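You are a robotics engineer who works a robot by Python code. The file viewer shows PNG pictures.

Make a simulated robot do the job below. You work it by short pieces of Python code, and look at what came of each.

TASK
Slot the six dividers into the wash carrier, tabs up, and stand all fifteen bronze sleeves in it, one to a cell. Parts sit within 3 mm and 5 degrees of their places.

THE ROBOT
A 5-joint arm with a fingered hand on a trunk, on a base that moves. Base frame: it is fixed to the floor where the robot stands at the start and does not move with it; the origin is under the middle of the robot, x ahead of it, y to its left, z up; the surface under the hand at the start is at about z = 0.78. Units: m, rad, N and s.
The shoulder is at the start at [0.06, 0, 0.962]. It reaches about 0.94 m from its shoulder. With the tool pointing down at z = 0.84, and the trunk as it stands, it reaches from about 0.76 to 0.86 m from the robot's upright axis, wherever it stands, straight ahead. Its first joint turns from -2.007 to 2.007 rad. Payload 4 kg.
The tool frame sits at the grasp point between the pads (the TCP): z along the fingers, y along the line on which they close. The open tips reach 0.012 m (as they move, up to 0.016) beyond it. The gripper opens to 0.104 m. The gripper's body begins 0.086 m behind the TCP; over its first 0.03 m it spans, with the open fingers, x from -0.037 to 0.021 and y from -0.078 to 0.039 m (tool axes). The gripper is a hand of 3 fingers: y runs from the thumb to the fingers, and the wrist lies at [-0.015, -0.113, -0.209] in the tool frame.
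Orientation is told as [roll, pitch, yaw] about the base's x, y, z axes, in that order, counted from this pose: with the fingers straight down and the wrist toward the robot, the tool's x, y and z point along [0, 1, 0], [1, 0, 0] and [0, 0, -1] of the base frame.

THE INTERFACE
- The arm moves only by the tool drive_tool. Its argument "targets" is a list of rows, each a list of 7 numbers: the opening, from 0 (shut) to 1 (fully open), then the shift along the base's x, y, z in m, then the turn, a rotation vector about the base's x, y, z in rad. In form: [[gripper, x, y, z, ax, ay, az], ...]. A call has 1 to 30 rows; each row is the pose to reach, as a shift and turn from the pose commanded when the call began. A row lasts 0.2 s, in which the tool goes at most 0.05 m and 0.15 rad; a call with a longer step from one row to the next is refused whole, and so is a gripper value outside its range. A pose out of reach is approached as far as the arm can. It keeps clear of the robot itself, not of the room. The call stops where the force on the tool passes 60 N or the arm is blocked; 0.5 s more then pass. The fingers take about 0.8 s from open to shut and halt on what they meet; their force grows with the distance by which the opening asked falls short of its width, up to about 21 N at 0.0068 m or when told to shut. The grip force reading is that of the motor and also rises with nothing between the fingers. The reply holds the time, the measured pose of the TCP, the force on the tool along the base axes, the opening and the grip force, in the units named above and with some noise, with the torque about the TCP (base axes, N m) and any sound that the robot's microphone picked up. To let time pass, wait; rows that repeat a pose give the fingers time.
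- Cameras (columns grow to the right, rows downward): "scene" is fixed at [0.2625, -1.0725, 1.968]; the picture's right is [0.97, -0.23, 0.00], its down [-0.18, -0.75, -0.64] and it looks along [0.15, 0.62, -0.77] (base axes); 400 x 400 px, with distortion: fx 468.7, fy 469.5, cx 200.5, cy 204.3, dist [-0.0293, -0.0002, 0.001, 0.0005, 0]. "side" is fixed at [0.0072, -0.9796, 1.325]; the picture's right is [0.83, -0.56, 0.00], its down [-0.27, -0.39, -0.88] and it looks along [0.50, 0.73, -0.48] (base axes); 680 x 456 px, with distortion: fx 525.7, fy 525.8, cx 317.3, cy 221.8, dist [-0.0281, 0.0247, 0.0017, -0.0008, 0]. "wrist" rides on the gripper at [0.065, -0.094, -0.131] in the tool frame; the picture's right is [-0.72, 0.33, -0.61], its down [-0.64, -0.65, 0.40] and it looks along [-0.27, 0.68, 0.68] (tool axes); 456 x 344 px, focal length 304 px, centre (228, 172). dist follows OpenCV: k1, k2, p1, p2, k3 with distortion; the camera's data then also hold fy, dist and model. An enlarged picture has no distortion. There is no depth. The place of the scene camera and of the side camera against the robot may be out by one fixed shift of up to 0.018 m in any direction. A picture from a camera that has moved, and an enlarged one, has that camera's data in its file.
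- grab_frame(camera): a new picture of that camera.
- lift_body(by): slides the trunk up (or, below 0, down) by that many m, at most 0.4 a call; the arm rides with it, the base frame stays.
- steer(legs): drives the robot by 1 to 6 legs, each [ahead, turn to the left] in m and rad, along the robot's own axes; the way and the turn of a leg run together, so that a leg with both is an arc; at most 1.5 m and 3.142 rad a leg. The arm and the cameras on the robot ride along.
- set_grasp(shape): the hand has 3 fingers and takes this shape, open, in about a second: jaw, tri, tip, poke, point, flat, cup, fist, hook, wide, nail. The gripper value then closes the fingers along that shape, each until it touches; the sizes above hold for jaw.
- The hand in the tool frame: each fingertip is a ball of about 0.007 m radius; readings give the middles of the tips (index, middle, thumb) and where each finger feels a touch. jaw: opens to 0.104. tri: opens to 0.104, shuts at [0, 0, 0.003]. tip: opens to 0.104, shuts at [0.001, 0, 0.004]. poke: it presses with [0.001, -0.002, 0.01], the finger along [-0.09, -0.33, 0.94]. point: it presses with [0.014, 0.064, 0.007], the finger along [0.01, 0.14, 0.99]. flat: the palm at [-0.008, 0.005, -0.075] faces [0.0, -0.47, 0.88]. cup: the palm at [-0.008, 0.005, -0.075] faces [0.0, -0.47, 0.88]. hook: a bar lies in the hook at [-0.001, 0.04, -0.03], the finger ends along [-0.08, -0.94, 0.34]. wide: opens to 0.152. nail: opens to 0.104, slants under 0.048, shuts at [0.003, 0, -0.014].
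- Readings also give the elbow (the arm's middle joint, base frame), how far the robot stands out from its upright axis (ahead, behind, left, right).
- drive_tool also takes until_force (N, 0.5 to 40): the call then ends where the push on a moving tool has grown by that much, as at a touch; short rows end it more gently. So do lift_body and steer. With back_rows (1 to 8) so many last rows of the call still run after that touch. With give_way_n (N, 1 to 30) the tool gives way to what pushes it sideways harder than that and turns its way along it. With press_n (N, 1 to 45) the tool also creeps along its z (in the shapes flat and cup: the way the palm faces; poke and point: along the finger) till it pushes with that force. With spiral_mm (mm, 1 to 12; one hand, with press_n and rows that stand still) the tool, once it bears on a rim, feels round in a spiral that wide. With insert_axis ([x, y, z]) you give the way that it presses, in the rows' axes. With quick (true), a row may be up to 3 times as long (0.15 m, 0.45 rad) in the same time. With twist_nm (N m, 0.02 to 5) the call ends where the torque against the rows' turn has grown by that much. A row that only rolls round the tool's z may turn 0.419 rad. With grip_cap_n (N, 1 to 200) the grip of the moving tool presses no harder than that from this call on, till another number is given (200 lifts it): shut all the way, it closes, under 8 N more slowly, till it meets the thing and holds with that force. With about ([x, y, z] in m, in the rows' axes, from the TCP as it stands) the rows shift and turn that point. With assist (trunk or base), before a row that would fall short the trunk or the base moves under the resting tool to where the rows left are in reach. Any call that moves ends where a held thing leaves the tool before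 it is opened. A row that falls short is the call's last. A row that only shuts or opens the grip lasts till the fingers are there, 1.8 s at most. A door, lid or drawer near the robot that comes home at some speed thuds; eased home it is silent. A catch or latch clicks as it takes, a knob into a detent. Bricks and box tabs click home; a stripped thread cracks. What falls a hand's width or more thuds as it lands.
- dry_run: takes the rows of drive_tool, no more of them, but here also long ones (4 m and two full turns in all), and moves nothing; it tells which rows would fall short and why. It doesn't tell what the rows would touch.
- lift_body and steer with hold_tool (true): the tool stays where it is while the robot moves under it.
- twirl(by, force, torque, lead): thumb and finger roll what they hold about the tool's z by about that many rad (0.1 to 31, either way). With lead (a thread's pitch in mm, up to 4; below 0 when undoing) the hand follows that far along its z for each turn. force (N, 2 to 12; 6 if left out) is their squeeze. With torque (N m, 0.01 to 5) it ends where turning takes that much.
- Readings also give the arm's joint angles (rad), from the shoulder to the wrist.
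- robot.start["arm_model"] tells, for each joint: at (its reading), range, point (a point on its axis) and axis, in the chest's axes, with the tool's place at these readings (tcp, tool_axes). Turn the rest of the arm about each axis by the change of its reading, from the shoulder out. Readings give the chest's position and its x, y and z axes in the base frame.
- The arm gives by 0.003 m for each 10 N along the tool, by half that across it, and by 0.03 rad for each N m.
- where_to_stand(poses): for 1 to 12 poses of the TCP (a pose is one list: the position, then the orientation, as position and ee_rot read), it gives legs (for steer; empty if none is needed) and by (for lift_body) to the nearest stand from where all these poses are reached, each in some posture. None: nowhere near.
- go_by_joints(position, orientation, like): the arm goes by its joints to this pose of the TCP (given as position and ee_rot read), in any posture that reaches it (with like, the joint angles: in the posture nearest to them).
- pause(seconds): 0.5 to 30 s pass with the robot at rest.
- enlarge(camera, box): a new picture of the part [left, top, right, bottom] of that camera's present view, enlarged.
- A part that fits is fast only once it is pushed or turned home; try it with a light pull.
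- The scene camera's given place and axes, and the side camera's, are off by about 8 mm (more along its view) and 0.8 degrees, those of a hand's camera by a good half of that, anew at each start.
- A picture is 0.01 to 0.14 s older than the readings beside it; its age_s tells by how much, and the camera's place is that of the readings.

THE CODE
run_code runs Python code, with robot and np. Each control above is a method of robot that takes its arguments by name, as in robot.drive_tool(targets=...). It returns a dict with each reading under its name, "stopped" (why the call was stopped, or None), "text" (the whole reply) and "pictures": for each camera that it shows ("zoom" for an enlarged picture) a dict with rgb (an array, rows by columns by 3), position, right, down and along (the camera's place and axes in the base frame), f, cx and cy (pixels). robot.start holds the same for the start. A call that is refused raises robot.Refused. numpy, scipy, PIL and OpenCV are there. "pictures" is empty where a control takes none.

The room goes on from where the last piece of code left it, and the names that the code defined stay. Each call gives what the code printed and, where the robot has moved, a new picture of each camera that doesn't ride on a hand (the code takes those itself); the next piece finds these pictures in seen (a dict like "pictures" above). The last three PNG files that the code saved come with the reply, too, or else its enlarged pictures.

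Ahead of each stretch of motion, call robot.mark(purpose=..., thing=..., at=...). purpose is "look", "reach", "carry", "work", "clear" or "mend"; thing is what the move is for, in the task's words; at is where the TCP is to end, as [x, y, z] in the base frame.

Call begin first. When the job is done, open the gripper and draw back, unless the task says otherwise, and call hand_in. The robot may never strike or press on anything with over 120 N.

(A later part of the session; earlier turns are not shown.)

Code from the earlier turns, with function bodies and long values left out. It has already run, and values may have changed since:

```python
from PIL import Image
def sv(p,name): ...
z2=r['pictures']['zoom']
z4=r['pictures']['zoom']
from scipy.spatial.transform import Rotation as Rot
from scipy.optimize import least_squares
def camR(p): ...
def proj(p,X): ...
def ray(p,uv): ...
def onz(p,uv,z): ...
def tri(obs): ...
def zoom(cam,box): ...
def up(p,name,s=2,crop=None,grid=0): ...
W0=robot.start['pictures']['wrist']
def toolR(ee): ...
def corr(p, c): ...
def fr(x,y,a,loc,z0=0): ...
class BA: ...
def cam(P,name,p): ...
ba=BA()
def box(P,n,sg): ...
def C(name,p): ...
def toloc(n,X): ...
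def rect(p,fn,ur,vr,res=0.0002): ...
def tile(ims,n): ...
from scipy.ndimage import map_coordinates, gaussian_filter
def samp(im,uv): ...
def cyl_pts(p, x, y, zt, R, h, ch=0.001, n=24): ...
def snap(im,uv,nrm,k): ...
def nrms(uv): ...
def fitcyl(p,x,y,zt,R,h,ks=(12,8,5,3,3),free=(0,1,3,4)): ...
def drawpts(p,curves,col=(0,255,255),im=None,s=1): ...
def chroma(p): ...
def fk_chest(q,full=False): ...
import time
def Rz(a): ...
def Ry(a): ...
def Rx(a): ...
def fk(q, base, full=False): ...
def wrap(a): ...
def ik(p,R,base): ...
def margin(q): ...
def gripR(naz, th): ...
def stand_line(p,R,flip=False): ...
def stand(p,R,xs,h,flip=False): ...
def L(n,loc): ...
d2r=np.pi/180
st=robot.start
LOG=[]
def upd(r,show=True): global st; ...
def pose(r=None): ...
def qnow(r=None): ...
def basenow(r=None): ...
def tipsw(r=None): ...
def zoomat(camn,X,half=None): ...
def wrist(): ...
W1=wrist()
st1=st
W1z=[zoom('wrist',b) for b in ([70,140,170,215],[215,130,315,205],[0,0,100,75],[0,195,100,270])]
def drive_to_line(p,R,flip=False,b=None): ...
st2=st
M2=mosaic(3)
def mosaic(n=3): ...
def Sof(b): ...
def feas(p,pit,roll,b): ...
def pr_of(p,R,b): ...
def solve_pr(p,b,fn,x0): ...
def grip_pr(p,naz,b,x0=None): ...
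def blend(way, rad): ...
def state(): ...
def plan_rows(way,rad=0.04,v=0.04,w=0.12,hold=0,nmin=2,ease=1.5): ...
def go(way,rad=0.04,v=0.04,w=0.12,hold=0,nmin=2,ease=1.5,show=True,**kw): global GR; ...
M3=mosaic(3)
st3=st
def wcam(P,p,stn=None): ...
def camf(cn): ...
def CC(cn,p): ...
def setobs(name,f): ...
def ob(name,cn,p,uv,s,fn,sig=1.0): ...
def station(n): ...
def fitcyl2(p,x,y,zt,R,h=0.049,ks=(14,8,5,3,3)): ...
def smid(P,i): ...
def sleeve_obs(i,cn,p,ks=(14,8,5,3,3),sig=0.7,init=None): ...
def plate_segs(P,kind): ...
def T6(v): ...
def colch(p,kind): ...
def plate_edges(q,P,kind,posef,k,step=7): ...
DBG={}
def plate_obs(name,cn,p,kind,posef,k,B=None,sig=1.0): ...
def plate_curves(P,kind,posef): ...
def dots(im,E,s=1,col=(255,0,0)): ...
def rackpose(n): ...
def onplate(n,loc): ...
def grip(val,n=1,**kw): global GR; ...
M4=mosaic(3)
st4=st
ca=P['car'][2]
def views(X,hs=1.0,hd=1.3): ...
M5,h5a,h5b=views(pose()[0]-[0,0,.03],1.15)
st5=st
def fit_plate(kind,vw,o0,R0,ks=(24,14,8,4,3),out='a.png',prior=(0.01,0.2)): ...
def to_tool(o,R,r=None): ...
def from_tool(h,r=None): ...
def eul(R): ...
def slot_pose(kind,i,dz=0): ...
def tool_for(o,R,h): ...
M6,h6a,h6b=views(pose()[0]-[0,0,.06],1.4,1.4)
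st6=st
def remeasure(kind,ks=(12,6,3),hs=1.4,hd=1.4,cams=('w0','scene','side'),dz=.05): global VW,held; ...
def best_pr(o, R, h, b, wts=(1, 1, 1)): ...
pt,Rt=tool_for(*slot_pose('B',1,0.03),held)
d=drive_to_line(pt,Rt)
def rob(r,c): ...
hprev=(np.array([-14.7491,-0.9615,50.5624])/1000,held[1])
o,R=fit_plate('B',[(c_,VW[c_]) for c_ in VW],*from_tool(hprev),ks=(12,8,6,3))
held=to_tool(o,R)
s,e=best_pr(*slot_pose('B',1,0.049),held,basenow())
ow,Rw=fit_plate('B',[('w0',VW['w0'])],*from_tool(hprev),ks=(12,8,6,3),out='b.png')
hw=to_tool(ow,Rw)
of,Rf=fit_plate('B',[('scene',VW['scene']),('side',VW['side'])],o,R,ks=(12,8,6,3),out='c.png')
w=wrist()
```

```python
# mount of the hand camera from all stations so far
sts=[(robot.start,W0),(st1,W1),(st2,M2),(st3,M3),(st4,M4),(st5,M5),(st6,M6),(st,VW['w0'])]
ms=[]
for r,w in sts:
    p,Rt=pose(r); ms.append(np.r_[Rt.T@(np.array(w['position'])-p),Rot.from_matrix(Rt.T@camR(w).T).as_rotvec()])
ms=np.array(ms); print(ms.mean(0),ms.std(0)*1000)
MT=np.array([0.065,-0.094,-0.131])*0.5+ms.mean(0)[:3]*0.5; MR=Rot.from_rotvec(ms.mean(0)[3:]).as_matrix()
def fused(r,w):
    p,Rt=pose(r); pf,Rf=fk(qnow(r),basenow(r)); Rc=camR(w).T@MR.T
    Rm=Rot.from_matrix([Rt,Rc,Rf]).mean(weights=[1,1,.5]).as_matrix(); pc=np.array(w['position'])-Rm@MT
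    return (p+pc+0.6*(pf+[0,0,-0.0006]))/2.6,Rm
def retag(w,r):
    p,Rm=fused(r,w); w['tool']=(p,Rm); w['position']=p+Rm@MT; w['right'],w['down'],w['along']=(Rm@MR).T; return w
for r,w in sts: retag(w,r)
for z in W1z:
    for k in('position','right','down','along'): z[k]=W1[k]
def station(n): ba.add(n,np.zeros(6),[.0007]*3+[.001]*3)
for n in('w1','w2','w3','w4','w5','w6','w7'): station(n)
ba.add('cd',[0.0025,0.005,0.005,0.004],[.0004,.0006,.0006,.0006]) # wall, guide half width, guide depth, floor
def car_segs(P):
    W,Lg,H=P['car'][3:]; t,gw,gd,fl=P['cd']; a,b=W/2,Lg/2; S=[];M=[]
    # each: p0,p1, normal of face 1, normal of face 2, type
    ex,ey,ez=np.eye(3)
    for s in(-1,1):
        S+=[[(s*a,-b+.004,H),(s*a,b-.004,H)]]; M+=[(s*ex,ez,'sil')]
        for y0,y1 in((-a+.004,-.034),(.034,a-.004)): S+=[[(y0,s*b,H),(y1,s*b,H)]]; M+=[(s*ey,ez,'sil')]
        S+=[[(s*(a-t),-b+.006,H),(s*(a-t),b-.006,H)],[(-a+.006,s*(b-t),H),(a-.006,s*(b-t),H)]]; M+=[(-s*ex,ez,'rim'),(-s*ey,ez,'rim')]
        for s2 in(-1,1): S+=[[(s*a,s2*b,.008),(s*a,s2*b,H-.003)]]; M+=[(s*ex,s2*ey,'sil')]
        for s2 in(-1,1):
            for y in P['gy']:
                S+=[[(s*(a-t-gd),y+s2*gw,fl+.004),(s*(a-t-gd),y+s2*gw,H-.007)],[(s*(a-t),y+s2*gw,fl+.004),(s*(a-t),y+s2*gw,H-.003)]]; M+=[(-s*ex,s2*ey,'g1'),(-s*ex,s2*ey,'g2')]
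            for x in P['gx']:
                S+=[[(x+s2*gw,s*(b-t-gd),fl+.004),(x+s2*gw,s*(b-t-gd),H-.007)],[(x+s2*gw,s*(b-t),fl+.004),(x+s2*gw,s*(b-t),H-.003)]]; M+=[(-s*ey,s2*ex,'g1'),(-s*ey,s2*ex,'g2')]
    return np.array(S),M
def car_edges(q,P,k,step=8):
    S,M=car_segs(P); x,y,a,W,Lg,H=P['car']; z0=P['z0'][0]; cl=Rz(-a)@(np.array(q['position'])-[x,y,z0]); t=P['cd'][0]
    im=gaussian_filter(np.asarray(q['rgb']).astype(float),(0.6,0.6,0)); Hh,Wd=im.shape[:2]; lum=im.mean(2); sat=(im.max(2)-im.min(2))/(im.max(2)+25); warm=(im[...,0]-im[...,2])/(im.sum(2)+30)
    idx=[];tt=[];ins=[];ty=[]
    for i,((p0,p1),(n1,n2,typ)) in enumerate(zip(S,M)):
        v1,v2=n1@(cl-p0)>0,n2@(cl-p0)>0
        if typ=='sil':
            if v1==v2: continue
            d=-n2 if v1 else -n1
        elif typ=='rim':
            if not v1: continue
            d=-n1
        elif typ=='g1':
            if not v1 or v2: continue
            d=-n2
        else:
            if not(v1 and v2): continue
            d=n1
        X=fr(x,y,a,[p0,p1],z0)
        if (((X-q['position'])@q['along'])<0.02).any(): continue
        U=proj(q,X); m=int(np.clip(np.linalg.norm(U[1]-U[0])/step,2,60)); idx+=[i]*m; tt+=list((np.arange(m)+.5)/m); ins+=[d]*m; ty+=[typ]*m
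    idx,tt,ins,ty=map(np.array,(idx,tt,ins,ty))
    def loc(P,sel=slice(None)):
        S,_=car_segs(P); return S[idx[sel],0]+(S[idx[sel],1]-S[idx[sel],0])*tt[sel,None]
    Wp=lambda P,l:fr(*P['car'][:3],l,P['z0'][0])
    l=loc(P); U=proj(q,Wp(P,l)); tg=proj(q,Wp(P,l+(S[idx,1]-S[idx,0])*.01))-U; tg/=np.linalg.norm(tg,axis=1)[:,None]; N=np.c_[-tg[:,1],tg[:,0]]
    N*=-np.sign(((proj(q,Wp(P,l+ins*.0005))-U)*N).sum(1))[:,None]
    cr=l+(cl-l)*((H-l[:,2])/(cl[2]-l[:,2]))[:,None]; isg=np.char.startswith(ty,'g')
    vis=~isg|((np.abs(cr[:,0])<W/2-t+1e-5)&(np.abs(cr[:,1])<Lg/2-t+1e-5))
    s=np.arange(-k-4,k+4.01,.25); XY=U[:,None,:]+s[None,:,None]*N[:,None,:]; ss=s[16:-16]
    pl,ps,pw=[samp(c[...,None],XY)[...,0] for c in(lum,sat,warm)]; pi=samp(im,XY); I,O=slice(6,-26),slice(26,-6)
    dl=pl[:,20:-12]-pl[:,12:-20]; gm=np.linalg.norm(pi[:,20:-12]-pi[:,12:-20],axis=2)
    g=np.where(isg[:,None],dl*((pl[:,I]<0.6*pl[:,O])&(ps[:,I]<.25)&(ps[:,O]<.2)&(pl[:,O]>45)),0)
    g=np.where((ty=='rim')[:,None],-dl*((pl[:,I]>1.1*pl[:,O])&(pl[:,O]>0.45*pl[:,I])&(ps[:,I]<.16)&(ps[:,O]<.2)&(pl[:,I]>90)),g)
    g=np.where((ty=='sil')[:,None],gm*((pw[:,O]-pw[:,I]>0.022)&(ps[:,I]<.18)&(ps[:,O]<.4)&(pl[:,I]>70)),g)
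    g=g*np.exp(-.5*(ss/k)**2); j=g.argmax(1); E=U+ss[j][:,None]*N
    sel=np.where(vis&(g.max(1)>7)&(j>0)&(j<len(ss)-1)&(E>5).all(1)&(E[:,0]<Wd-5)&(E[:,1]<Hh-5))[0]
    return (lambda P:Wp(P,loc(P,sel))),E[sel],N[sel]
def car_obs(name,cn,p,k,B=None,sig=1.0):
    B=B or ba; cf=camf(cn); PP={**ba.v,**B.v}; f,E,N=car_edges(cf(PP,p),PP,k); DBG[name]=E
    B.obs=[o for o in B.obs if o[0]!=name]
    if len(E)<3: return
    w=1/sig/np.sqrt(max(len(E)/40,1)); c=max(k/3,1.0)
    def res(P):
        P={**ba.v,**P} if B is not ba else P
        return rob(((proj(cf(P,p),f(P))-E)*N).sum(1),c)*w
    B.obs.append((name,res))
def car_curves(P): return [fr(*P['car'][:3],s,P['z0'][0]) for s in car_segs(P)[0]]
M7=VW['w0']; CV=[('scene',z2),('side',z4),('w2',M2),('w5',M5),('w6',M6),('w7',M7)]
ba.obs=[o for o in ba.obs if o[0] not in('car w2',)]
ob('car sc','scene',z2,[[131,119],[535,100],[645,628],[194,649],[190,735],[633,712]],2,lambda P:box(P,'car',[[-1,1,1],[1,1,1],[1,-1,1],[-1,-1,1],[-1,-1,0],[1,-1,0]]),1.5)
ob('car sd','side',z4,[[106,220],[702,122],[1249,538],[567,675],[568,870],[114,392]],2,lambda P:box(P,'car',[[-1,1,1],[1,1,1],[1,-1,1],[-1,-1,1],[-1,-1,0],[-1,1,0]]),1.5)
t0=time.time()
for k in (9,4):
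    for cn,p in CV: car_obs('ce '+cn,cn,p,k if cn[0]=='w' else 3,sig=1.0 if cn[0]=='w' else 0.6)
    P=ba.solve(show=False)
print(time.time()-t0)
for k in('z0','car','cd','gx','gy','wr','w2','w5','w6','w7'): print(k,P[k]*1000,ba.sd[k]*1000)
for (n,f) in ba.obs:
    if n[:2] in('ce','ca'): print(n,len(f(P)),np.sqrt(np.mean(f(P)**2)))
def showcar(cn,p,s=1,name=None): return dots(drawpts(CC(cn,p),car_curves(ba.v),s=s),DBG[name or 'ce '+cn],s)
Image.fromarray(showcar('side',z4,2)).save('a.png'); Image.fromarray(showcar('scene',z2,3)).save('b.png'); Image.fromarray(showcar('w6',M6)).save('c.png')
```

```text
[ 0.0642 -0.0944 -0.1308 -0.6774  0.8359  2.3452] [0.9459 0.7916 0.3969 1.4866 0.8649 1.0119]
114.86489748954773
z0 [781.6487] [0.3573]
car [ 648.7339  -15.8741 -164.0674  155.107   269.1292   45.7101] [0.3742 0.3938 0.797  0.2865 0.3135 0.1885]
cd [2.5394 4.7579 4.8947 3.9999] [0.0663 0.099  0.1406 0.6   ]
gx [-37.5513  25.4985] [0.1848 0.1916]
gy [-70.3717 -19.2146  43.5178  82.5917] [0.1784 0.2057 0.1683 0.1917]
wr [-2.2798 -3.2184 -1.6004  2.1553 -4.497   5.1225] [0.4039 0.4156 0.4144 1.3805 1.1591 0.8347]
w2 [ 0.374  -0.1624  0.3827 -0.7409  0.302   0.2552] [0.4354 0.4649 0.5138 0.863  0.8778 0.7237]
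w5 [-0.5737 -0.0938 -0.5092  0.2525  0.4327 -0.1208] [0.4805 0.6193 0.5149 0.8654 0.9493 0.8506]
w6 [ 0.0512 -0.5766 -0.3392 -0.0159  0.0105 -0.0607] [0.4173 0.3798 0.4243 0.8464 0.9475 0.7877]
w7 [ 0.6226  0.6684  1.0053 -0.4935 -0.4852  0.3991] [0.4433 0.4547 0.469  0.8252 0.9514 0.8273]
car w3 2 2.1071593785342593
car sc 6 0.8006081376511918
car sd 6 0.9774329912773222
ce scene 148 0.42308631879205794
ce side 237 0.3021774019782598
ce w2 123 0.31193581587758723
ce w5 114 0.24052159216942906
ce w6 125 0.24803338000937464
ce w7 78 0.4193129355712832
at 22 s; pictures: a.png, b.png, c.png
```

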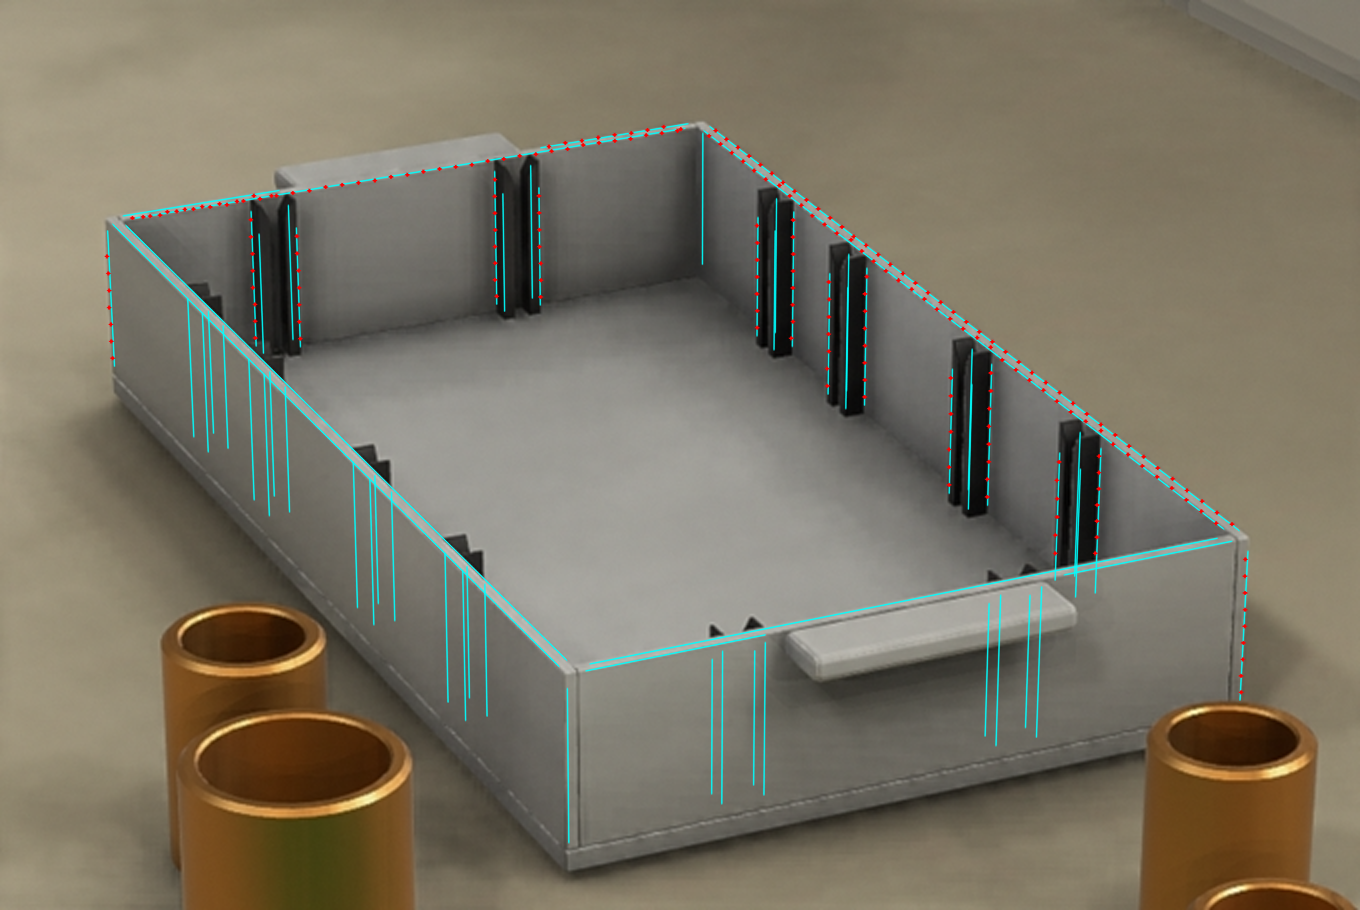

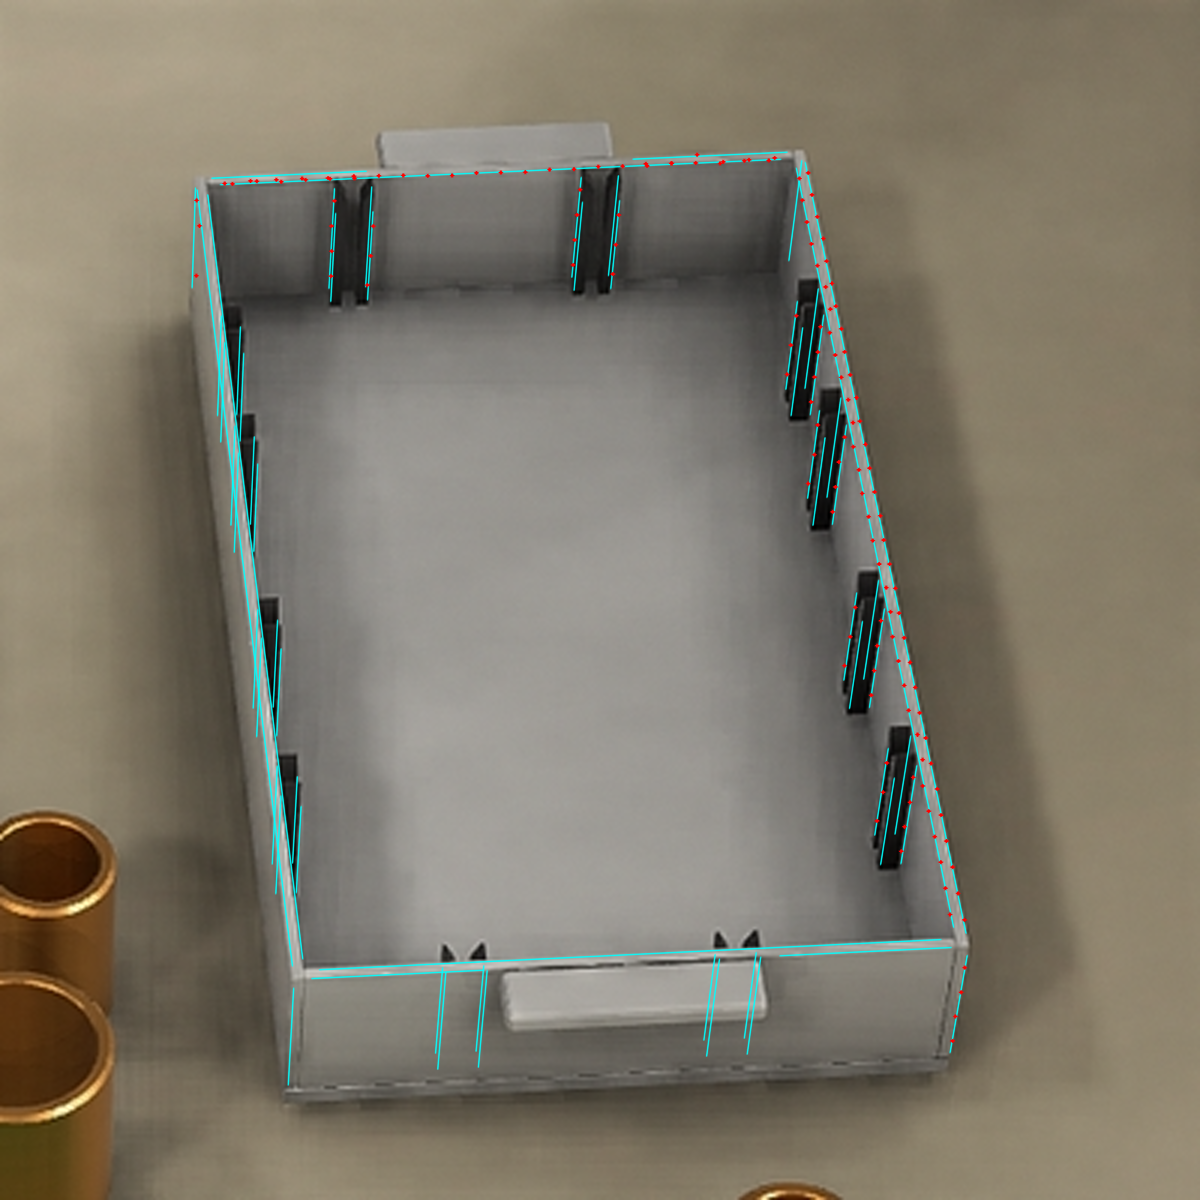

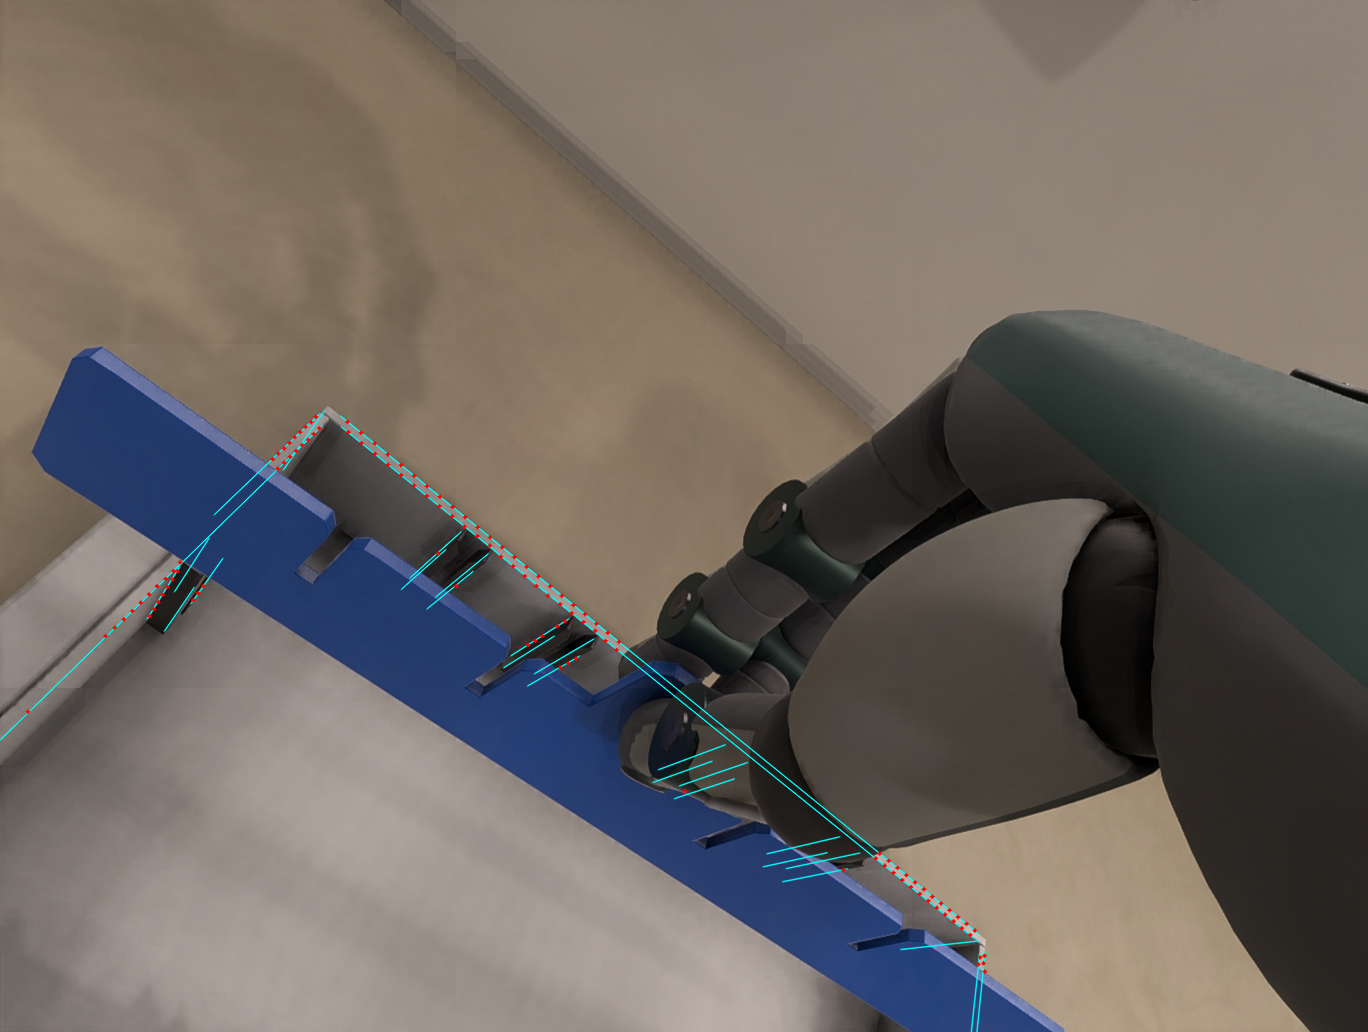

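```python
ba.v['gy']=np.array([-0.0705,-0.0194,0.0435,0.0825]); ba.v['gx']=np.array([-0.0375,0.0255]); ba.v['dimB'][:]=[0.263,0.0361,0.0581,0.015,0.003,0.002]; ba.v['dimY'][:]=[0.1488,0.0361,0.0581,0.015,0.003,0.002]
ca=ba.v['car'][2]
TP=None
def upd(r,show=True):
    global st,TP
    st=r; LOG.append({k:v for k,v in r.items() if k!='pictures'}); TP=fused(r,wrist())
    if show:
        print('stop:',r['stopped'],'| t',r['time'],'p',TP[0],'rot',r['ee_rot'],'F',r['wrist_force'],'M',r['moment'],'w',r['grip_width'],'gf',r['grip_force'])
        std={'stopped','text','time','position','ee_rot','wrist_force','moment','grip_width','grip_force','shape','fingertips','joint angles','elbow','trunk travel left (down, up)','robot x, y, heading','stands out','chest position','chest axes','pictures',"joints allow a turn about the tool's z of"}
        ex={k:v for k,v in r.items() if k not in std}
        if ex: print('   ',ex)
    return r
def pose(r=None):
    if r is None: return TP
    return np.array(r['position']),toolR(r['ee_rot'])
def tipsw(r=None):
    p,R=pose(r); return np.array((r or st)['fingertips'])@R.T+p
def wmos(n=3): return retag(mosaic(n),st)
def measure(kind,ks=(14,8,5,3),cams=('wx','scene','side'),usecar=True,carsig=0.0002,hs=1.3,hd=1.3,vw=None,init=None,out='a.png',dz=.05):
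    global held,VW,TP,MB
    X=pose()[0]-[0,0,dz]
    VW=vw or dict(wx=wmos(),scene=zoomat('scene',X,hs),side=zoomat('side',X,hd))
    p0,Rt0=VW['wx']['tool']; o0,R0=init or (p0+Rt0@held[0],Rt0@held[1]); car0=ba.v['car'].copy()
    B=BA(); B.add('pl',np.zeros(6),[.01]*3+[.2]*3); B.add('wx',np.zeros(6),[.0008]*3+[.001]*3); c=np.array([0,0,0.048]); MB=B
    if usecar: B.add('car',car0,[carsig,carsig,carsig*5,1e-6,1e-6,1e-6])
    def pf(P):
        R=R0@Rot.from_rotvec(P['pl'][3:]).as_matrix(); return o0+R0@c+P['pl'][:3]-R@c,R
    for k in ks:
        for cn in cams:
            plate_obs('h'+cn,cn,VW[cn],kind,pf,k if cn[0]=='w' else max(k/2,3),B,sig=1.0 if cn[0]=='w' else 0.8)
            if usecar: car_obs('c'+cn,cn,VW[cn],min(k,9) if cn[0]=='w' else 3,B,sig=1.0 if cn[0]=='w' else (1.5 if cn=='scene' else 0.8))
        B.solve(show=False)
    PP={**ba.v,**B.v}; o,R=pf(PP); e=B.v['wx']; Re=Rot.from_rotvec(e[3:]).as_matrix(); cp=p0+Rt0@MT
    TP=(cp+e[:3]-Re@Rt0@MT,Re@Rt0); h=to_tool(o,R)
    print(' '.join('%s %d %.2f'%(n,len(f(B.v)),np.sqrt(np.mean(f(B.v)**2))) for n,f in B.obs),'| sd',np.round(B.sd['pl']*1000,2),'wx',np.round(e*1000,1))
    if usecar:
        print('carrier moved',(B.v['car']-car0)[:3]*1000); ba.v['car']=B.v['car'].copy()
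    a_=ba.v['car'][2]-(np.pi/2 if kind=='Y' else 0)
    print('in carrier',toloc('car',o)[0]*1000,'deg',eul(Rz(-a_)@R)/d2r,'| in tool',h[0]*1000,'turned in hand deg',Rot.from_matrix(held[1].T@h[1]).as_rotvec()/d2r); held=h
    ims=[]
    for cn in cams:
        s=1 if cn[0]=='w' else 2; q=camf(cn)(PP,VW[cn]); im=dots(drawpts(q,plate_curves(PP,kind,pf),s=s),DBG['h'+cn],s)
        if usecar: dots(im,DBG['c'+cn],s,(0,255,0))
        U=proj(q,np.vstack(plate_curves(PP,kind,pf)))*s
        x0,y0=np.clip(U.min(0)-50,0,None).astype(int); x1,y1=(U.max(0)+50).astype(int); ims.append(im[y0:y1,x0:x1])
    ims=[i for i in ims if i.size]; Hh=max(i.shape[0] for i in ims)
    if out: Image.fromarray(np.hstack([np.pad(i,((0,Hh-i.shape[0]),(0,0),(0,0))) for i in ims])).save(out)
    return o,R
TP=M7['tool']
o,R=measure('B',vw=dict(wx=M7,scene=VW['scene'],side=VW['side']),init=(of,Rf),out='b.png')
s,e=best_pr(*slot_pose('B',1,0.048),held,basenow()); print(s,e)
r=go([[*(s[:3]+[0,0.02,0.008]),*s[3:],0],[*s,0]],0.02,v=0.03,w=0.06,ease=2)
o,R=measure('B')
```

```text
hwx 169 0.12 cwx 77 0.36 hscene 46 0.39 cscene 93 0.22 hside 79 0.18 cside 147 0.32 | sd [0.18 0.25 0.18 1.95 3.07 1.22] wx [ 0.8  0.6  1.  -0.3 -0.2  0.2]
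carrier moved [0.0373 0.0144 0.0555]
in carrier [  5.536  125.4994  60.178 ] deg [-1.4892 -2.8359  9.7579] | in tool [-15.8227  -0.1251  51.2207] turned in hand deg [-0.2888  0.8758 -0.5275]
[ 0.6794 -0.0044  0.8847  2.4715 -0.0206] [-0.2554  0.0676 -0.188 ]
stop: None | t 23.8 p [ 0.6783 -0.006   0.8839] rot [-0.013, -0.022, -0.409] F [0.1, -0.7, -0.3] M [0.0, -0.02, -0.02] w 0.0002 gf 10.2
    {'touch': [[0.0068, -0.002, 0.0043], [-0.0119, 0.0024, 0.0028], [0.0004, -0.0045, 0.0029]]}
    rows 7 margin 0.66 err mm [-1.1066 -1.5687 -0.7113] pitch/roll err [ 0.0025 -0.0015] chest z 0.9622
hwx 171 0.17 cwx 122 0.24 hscene 57 0.33 cscene 112 0.22 hside 82 0.28 cside 121 0.35 | sd [0.15 0.21 0.19 2.26 2.84 1.26] wx [ 1.3  0.2  0.1  0.1 -0.1  0.2]
carrier moved [ 0.0342 -0.0075  0.2718]
in carrier [25.5524 -1.0468 51.702 ] deg [-0.4031  0.1763 -0.7337] | in tool [-15.6625  -0.3583  50.9498] turned in hand deg [-0.1236 -0.0416 -0.4303]
at 24 s; pictures: scene, side, b.png, a.png
```

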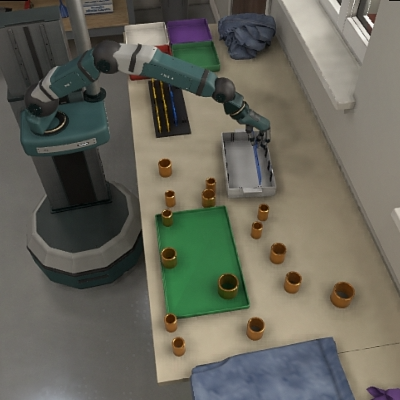

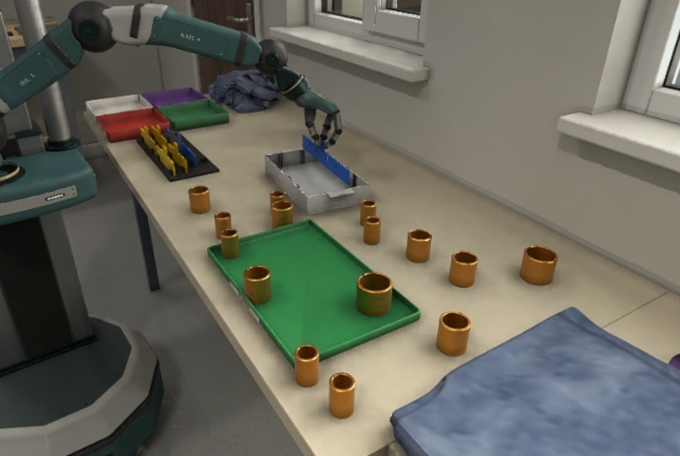

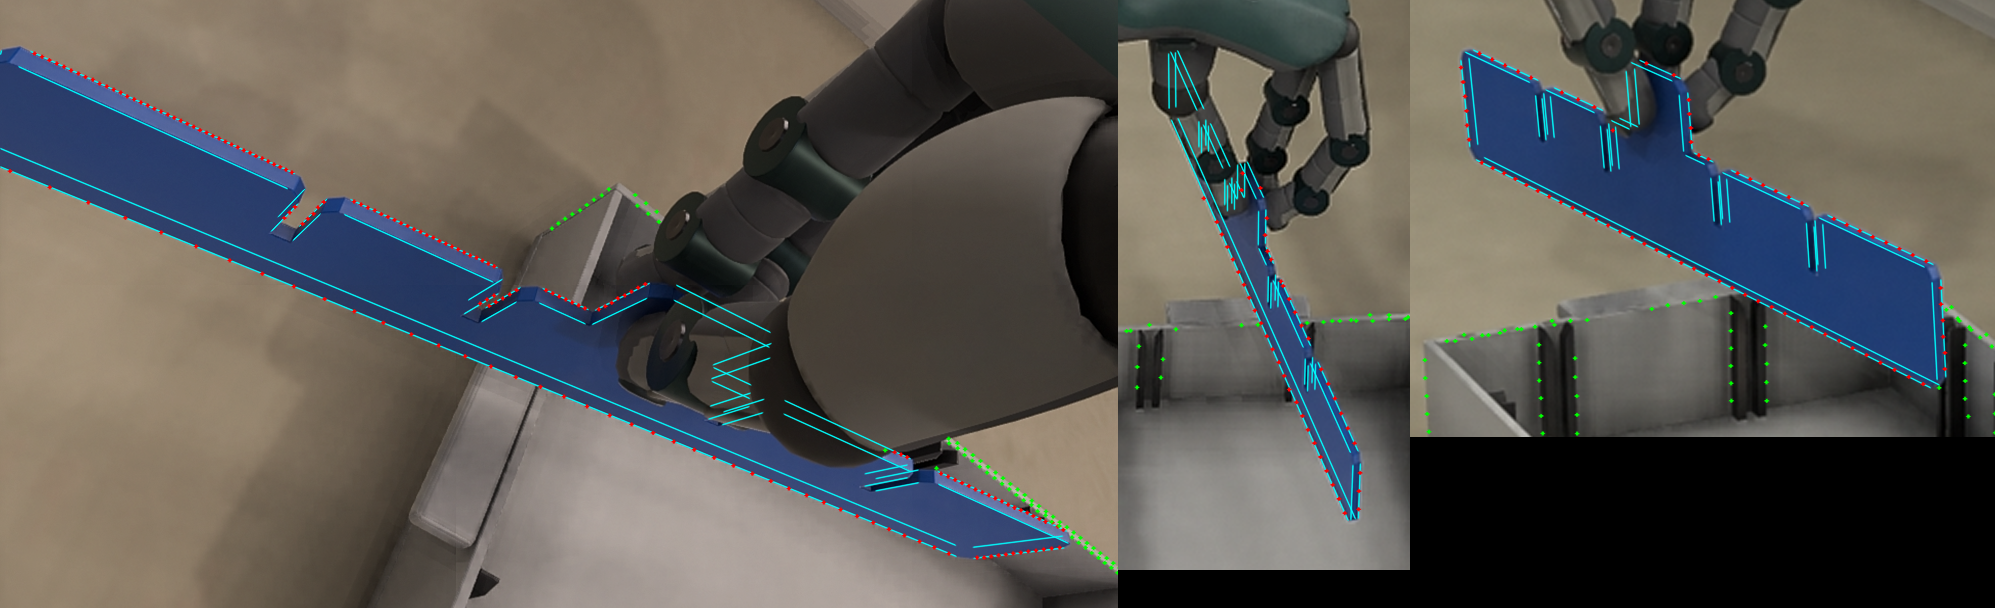

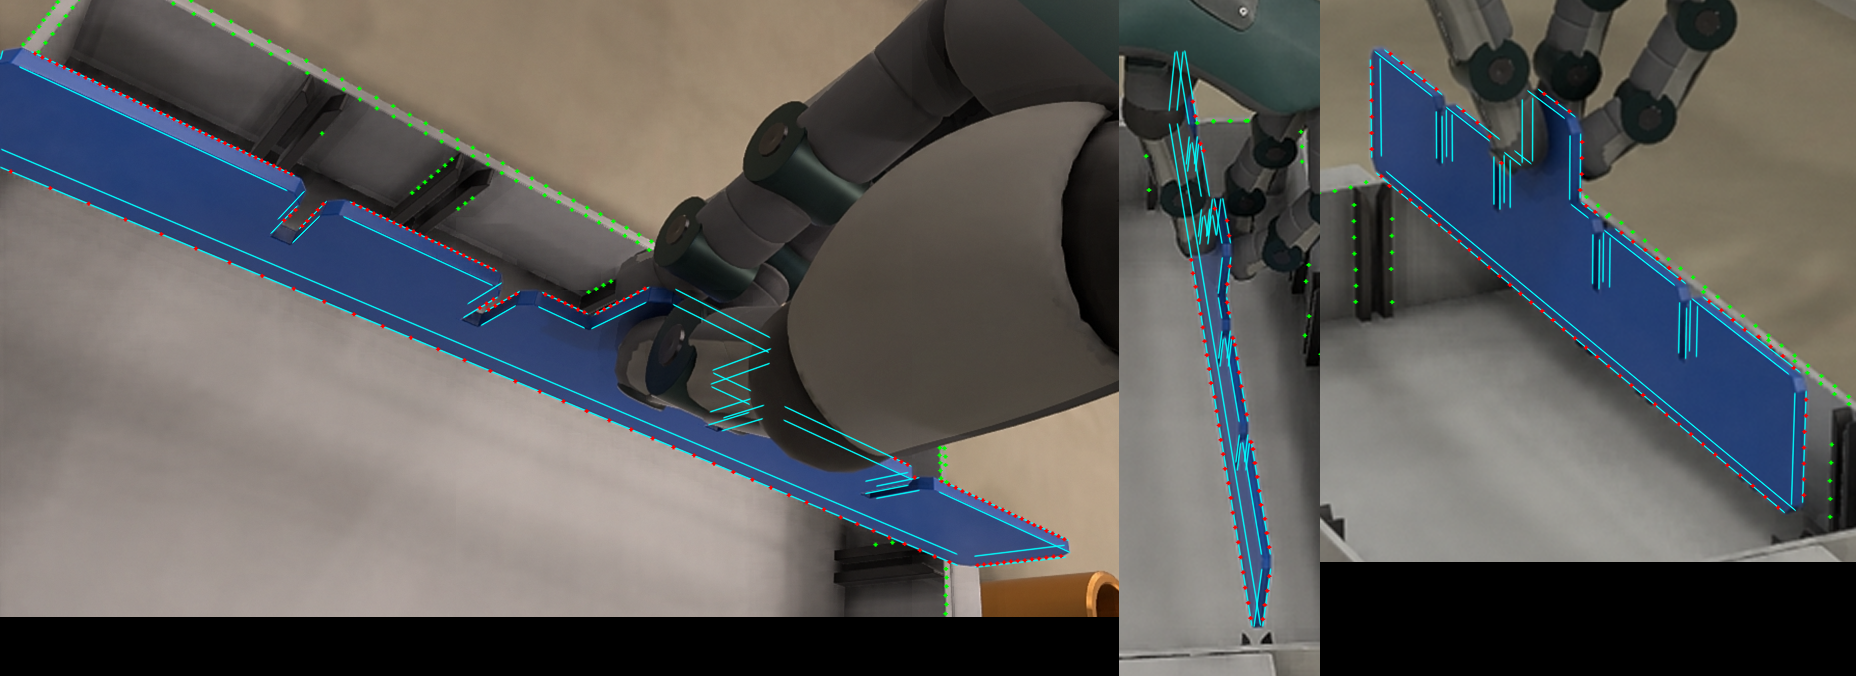

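```python
def insert(kind,i,wts=(1,1,1.6),z1=0.0455,force=6,over=0.002,**kw):
    b=basenow(); s1,e=best_pr(*slot_pose(kind,i,z1),held,b,wts); s2=s1.copy(); s2[2]-=z1+over; print('left turn error',e)
    rows1,_=plan_rows([[*s1,0]],nmin=1,ease=0); n=int(np.ceil((z1+over)/0.005)); rows=list(rows1)
    for k in range(1,n+1):
        rw=list(rows1[-1]); rw[3]-=(z1+over)*k/n; rows.append(rw)
    return upd(robot.drive_tool(targets=rows,until_force=force,**kw))
robot.mark(purpose='carry',thing='first blue divider',at=[float(x) for x in tool_for(*slot_pose('B',1,0),held)[0]])
r=insert('B',1)
o,R=measure('B',carsig=0.001,dz=0.03)
up(VW['side'],'b.png',2); up(VW['scene'],'c.png',2)
```

```text
left turn error [-0.689   0.1846 -0.1978]
stop: stopped in row 9: the force on the tool changed by as much as was asked; the commanded pose now lies on the row's line, as far along as the tool got | t 26.1 p [ 0.6797 -0.0029  0.8553] rot [-0.024, -0.025, -0.394] F [-0.3, 2.3, 1.5] M [-0.01, 0.03, 0.04] w 0.0002 gf 9.9
    {'touch': [[0.0045, -0.0026, 0.0038], [-0.0132, 0.0018, 0.0031], [0.0012, -0.0048, 0.0038]], 'stopped in row 9': "the force on the tool changed by as much as was asked; the commanded pose now lies on the row's line, as far along as the tool got"}
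hwx 172 0.17 cwx 142 0.25 hscene 49 0.50 cscene 103 0.25 hside 76 0.30 cside 136 0.35 | sd [0.17 0.25 0.17 1.83 3.08 1.14] wx [ 0.5 -0.4 -0.4 -0.   0.1 -0.2]
carrier moved [-0.0341  0.0196  0.2416]
in carrier [24.8344 -4.7649 25.8462] deg [-8.9403  0.7183 -0.3017] | in tool [-21.4987  -0.0652  47.8975] turned in hand deg [-7.9334  0.6504 -0.3063]
at 26 s; pictures: scene, side, a.png, b.png, c.png
```

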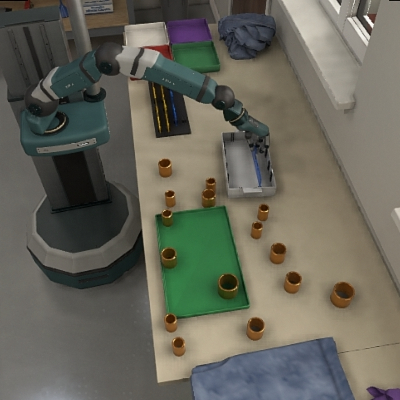

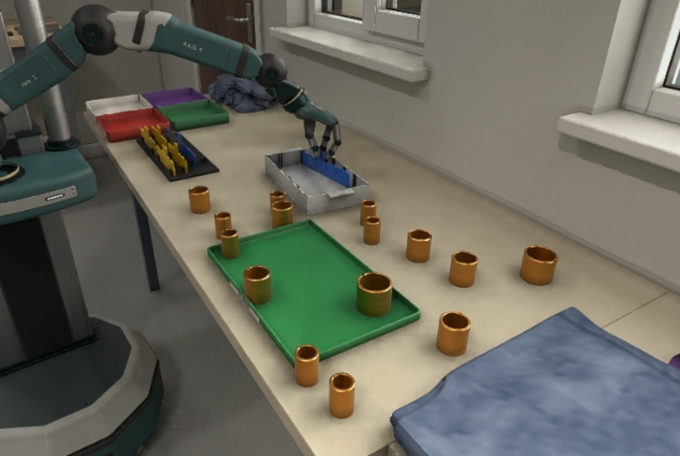

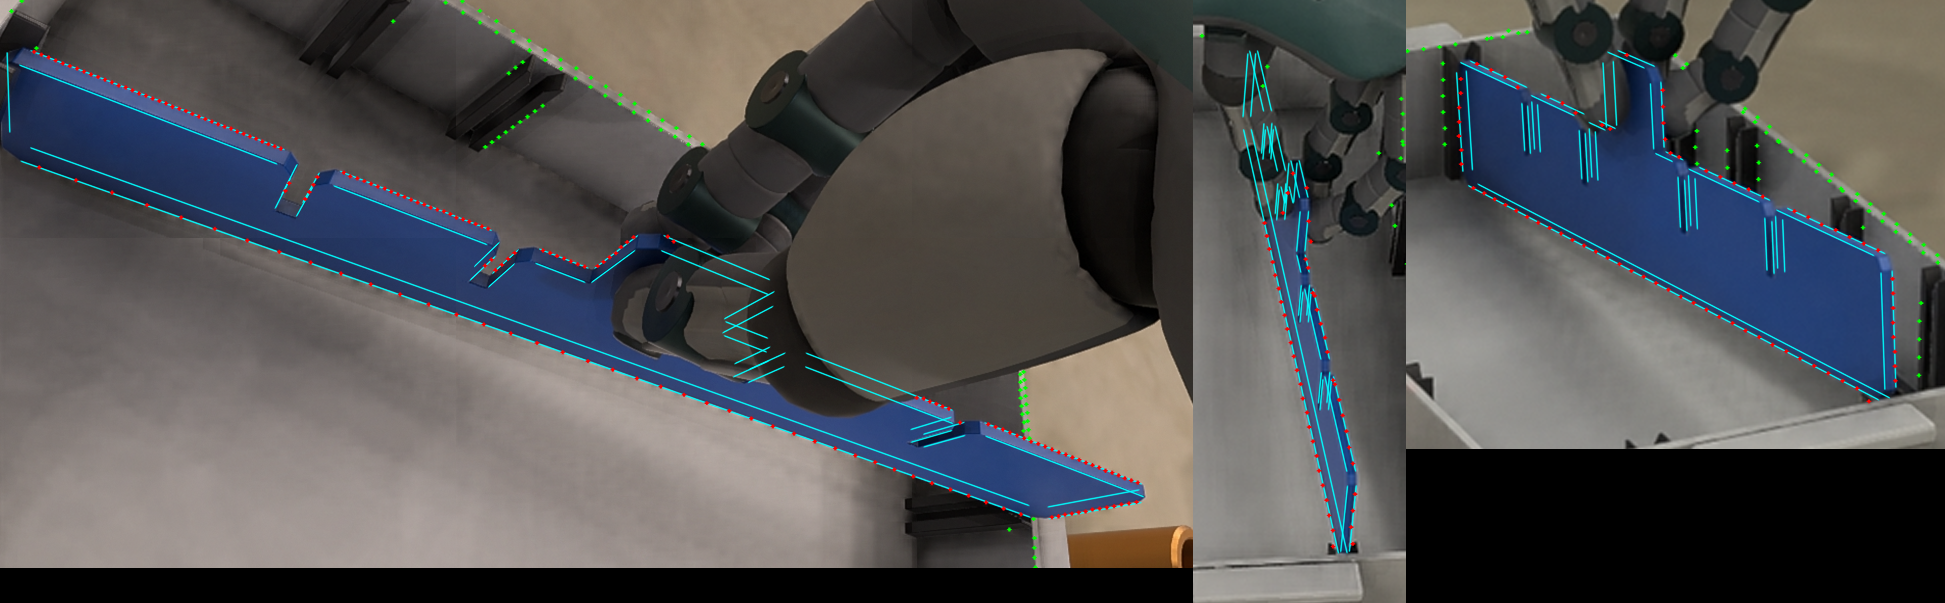

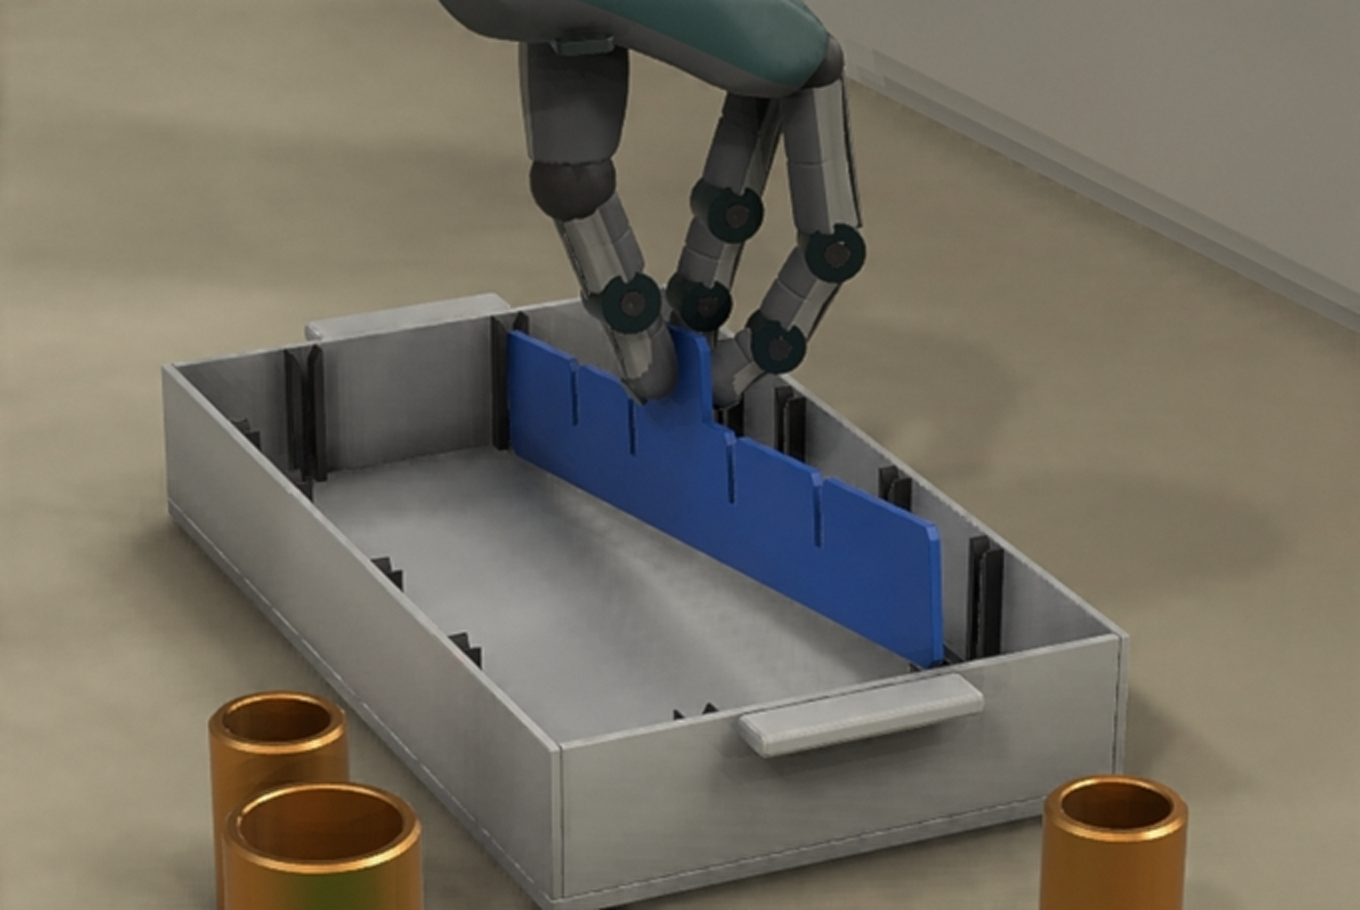

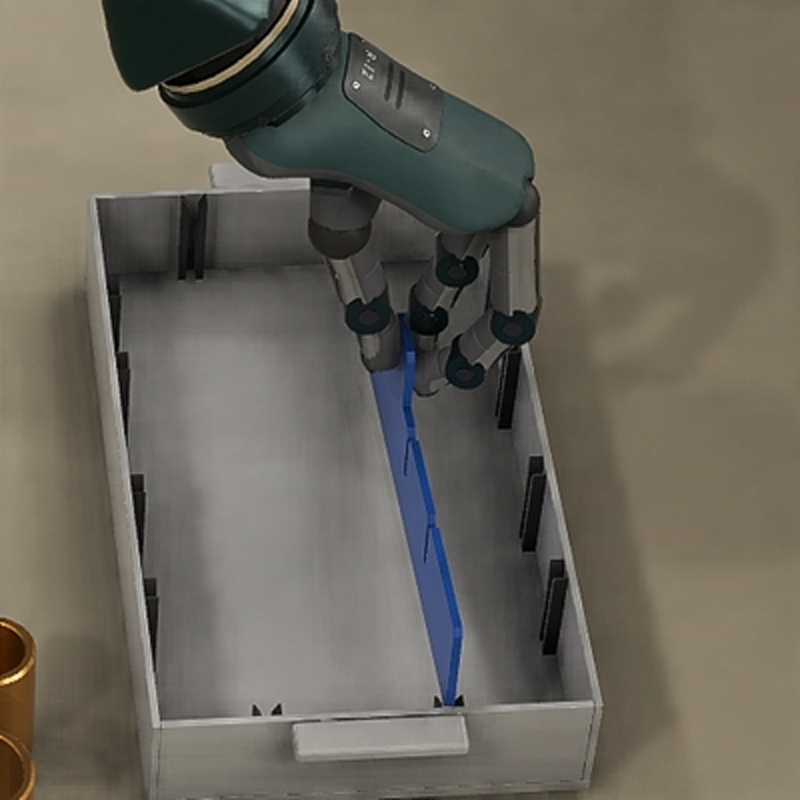

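```python
s0=state(); ey=Rz(ca)@[0,1,0]; z0=ba.v['z0'][0]
a=s0.copy(); a[2]+=0.047; b_=a.copy(); b_[:3]+=ey*0.012; c_=b_.copy(); c_[:3]-=ey*0.004; c_[2]=z0+0.0995; d_=c_.copy(); d_[2]+=0.003; d_[:3]-=ey*0.008
robot.mark(purpose='mend',thing='first blue divider',at=[float(x) for x in c_[:3]])
r=go([a,b_],0.004,v=0.015)
o,R=measure('B',out=None)
print('far bottom corner',toloc('car',o+R@[0,0.129,0])*1000,'near',toloc('car',o+R@[0,-0.129,0])*1000)
```

```text
stop: None | t 27.7 p [0.6817 0.0085 0.9013] rot [-0.018, -0.027, -0.384] F [-0.1, 0.1, -0.7] M [0.01, -0.02, 0.02] w 0.0002 gf 9.9
    {'touch': [[0.0045, -0.0022, 0.0037], [-0.0117, 0.0016, 0.0035], [0.0014, -0.0042, 0.0039]]}
    rows 6 margin 0.81 err mm [-0.3551 -0.0818 -0.6038] pitch/roll err [-0.0011  0.0074] chest z 0.9617
hwx 193 0.15 cwx 118 0.27 hscene 68 0.43 cscene 124 0.20 hside 72 0.23 cside 135 0.33 | sd [0.15 0.2  0.17 1.7  3.02 0.95] wx [-0.  -1.3 -0.2 -0.2  0.6 -0.1]
carrier moved [ 0.087   0.1129 -0.0801]
in carrier [24.6999  8.6978 70.0252] deg [-5.1454 -0.7697 -4.5954] | in tool [-18.6883  -0.8535  49.6842] turned in hand deg [ 3.5679 -0.8004 -4.9665]
far bottom corner [[ 35.1484 136.7525  58.4571]] near [[  14.2514 -119.3569   81.5934]]
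at 28 s; pictures: scene, side, 233_zoom.png, 234_zoom.png, 235_zoom.png
```

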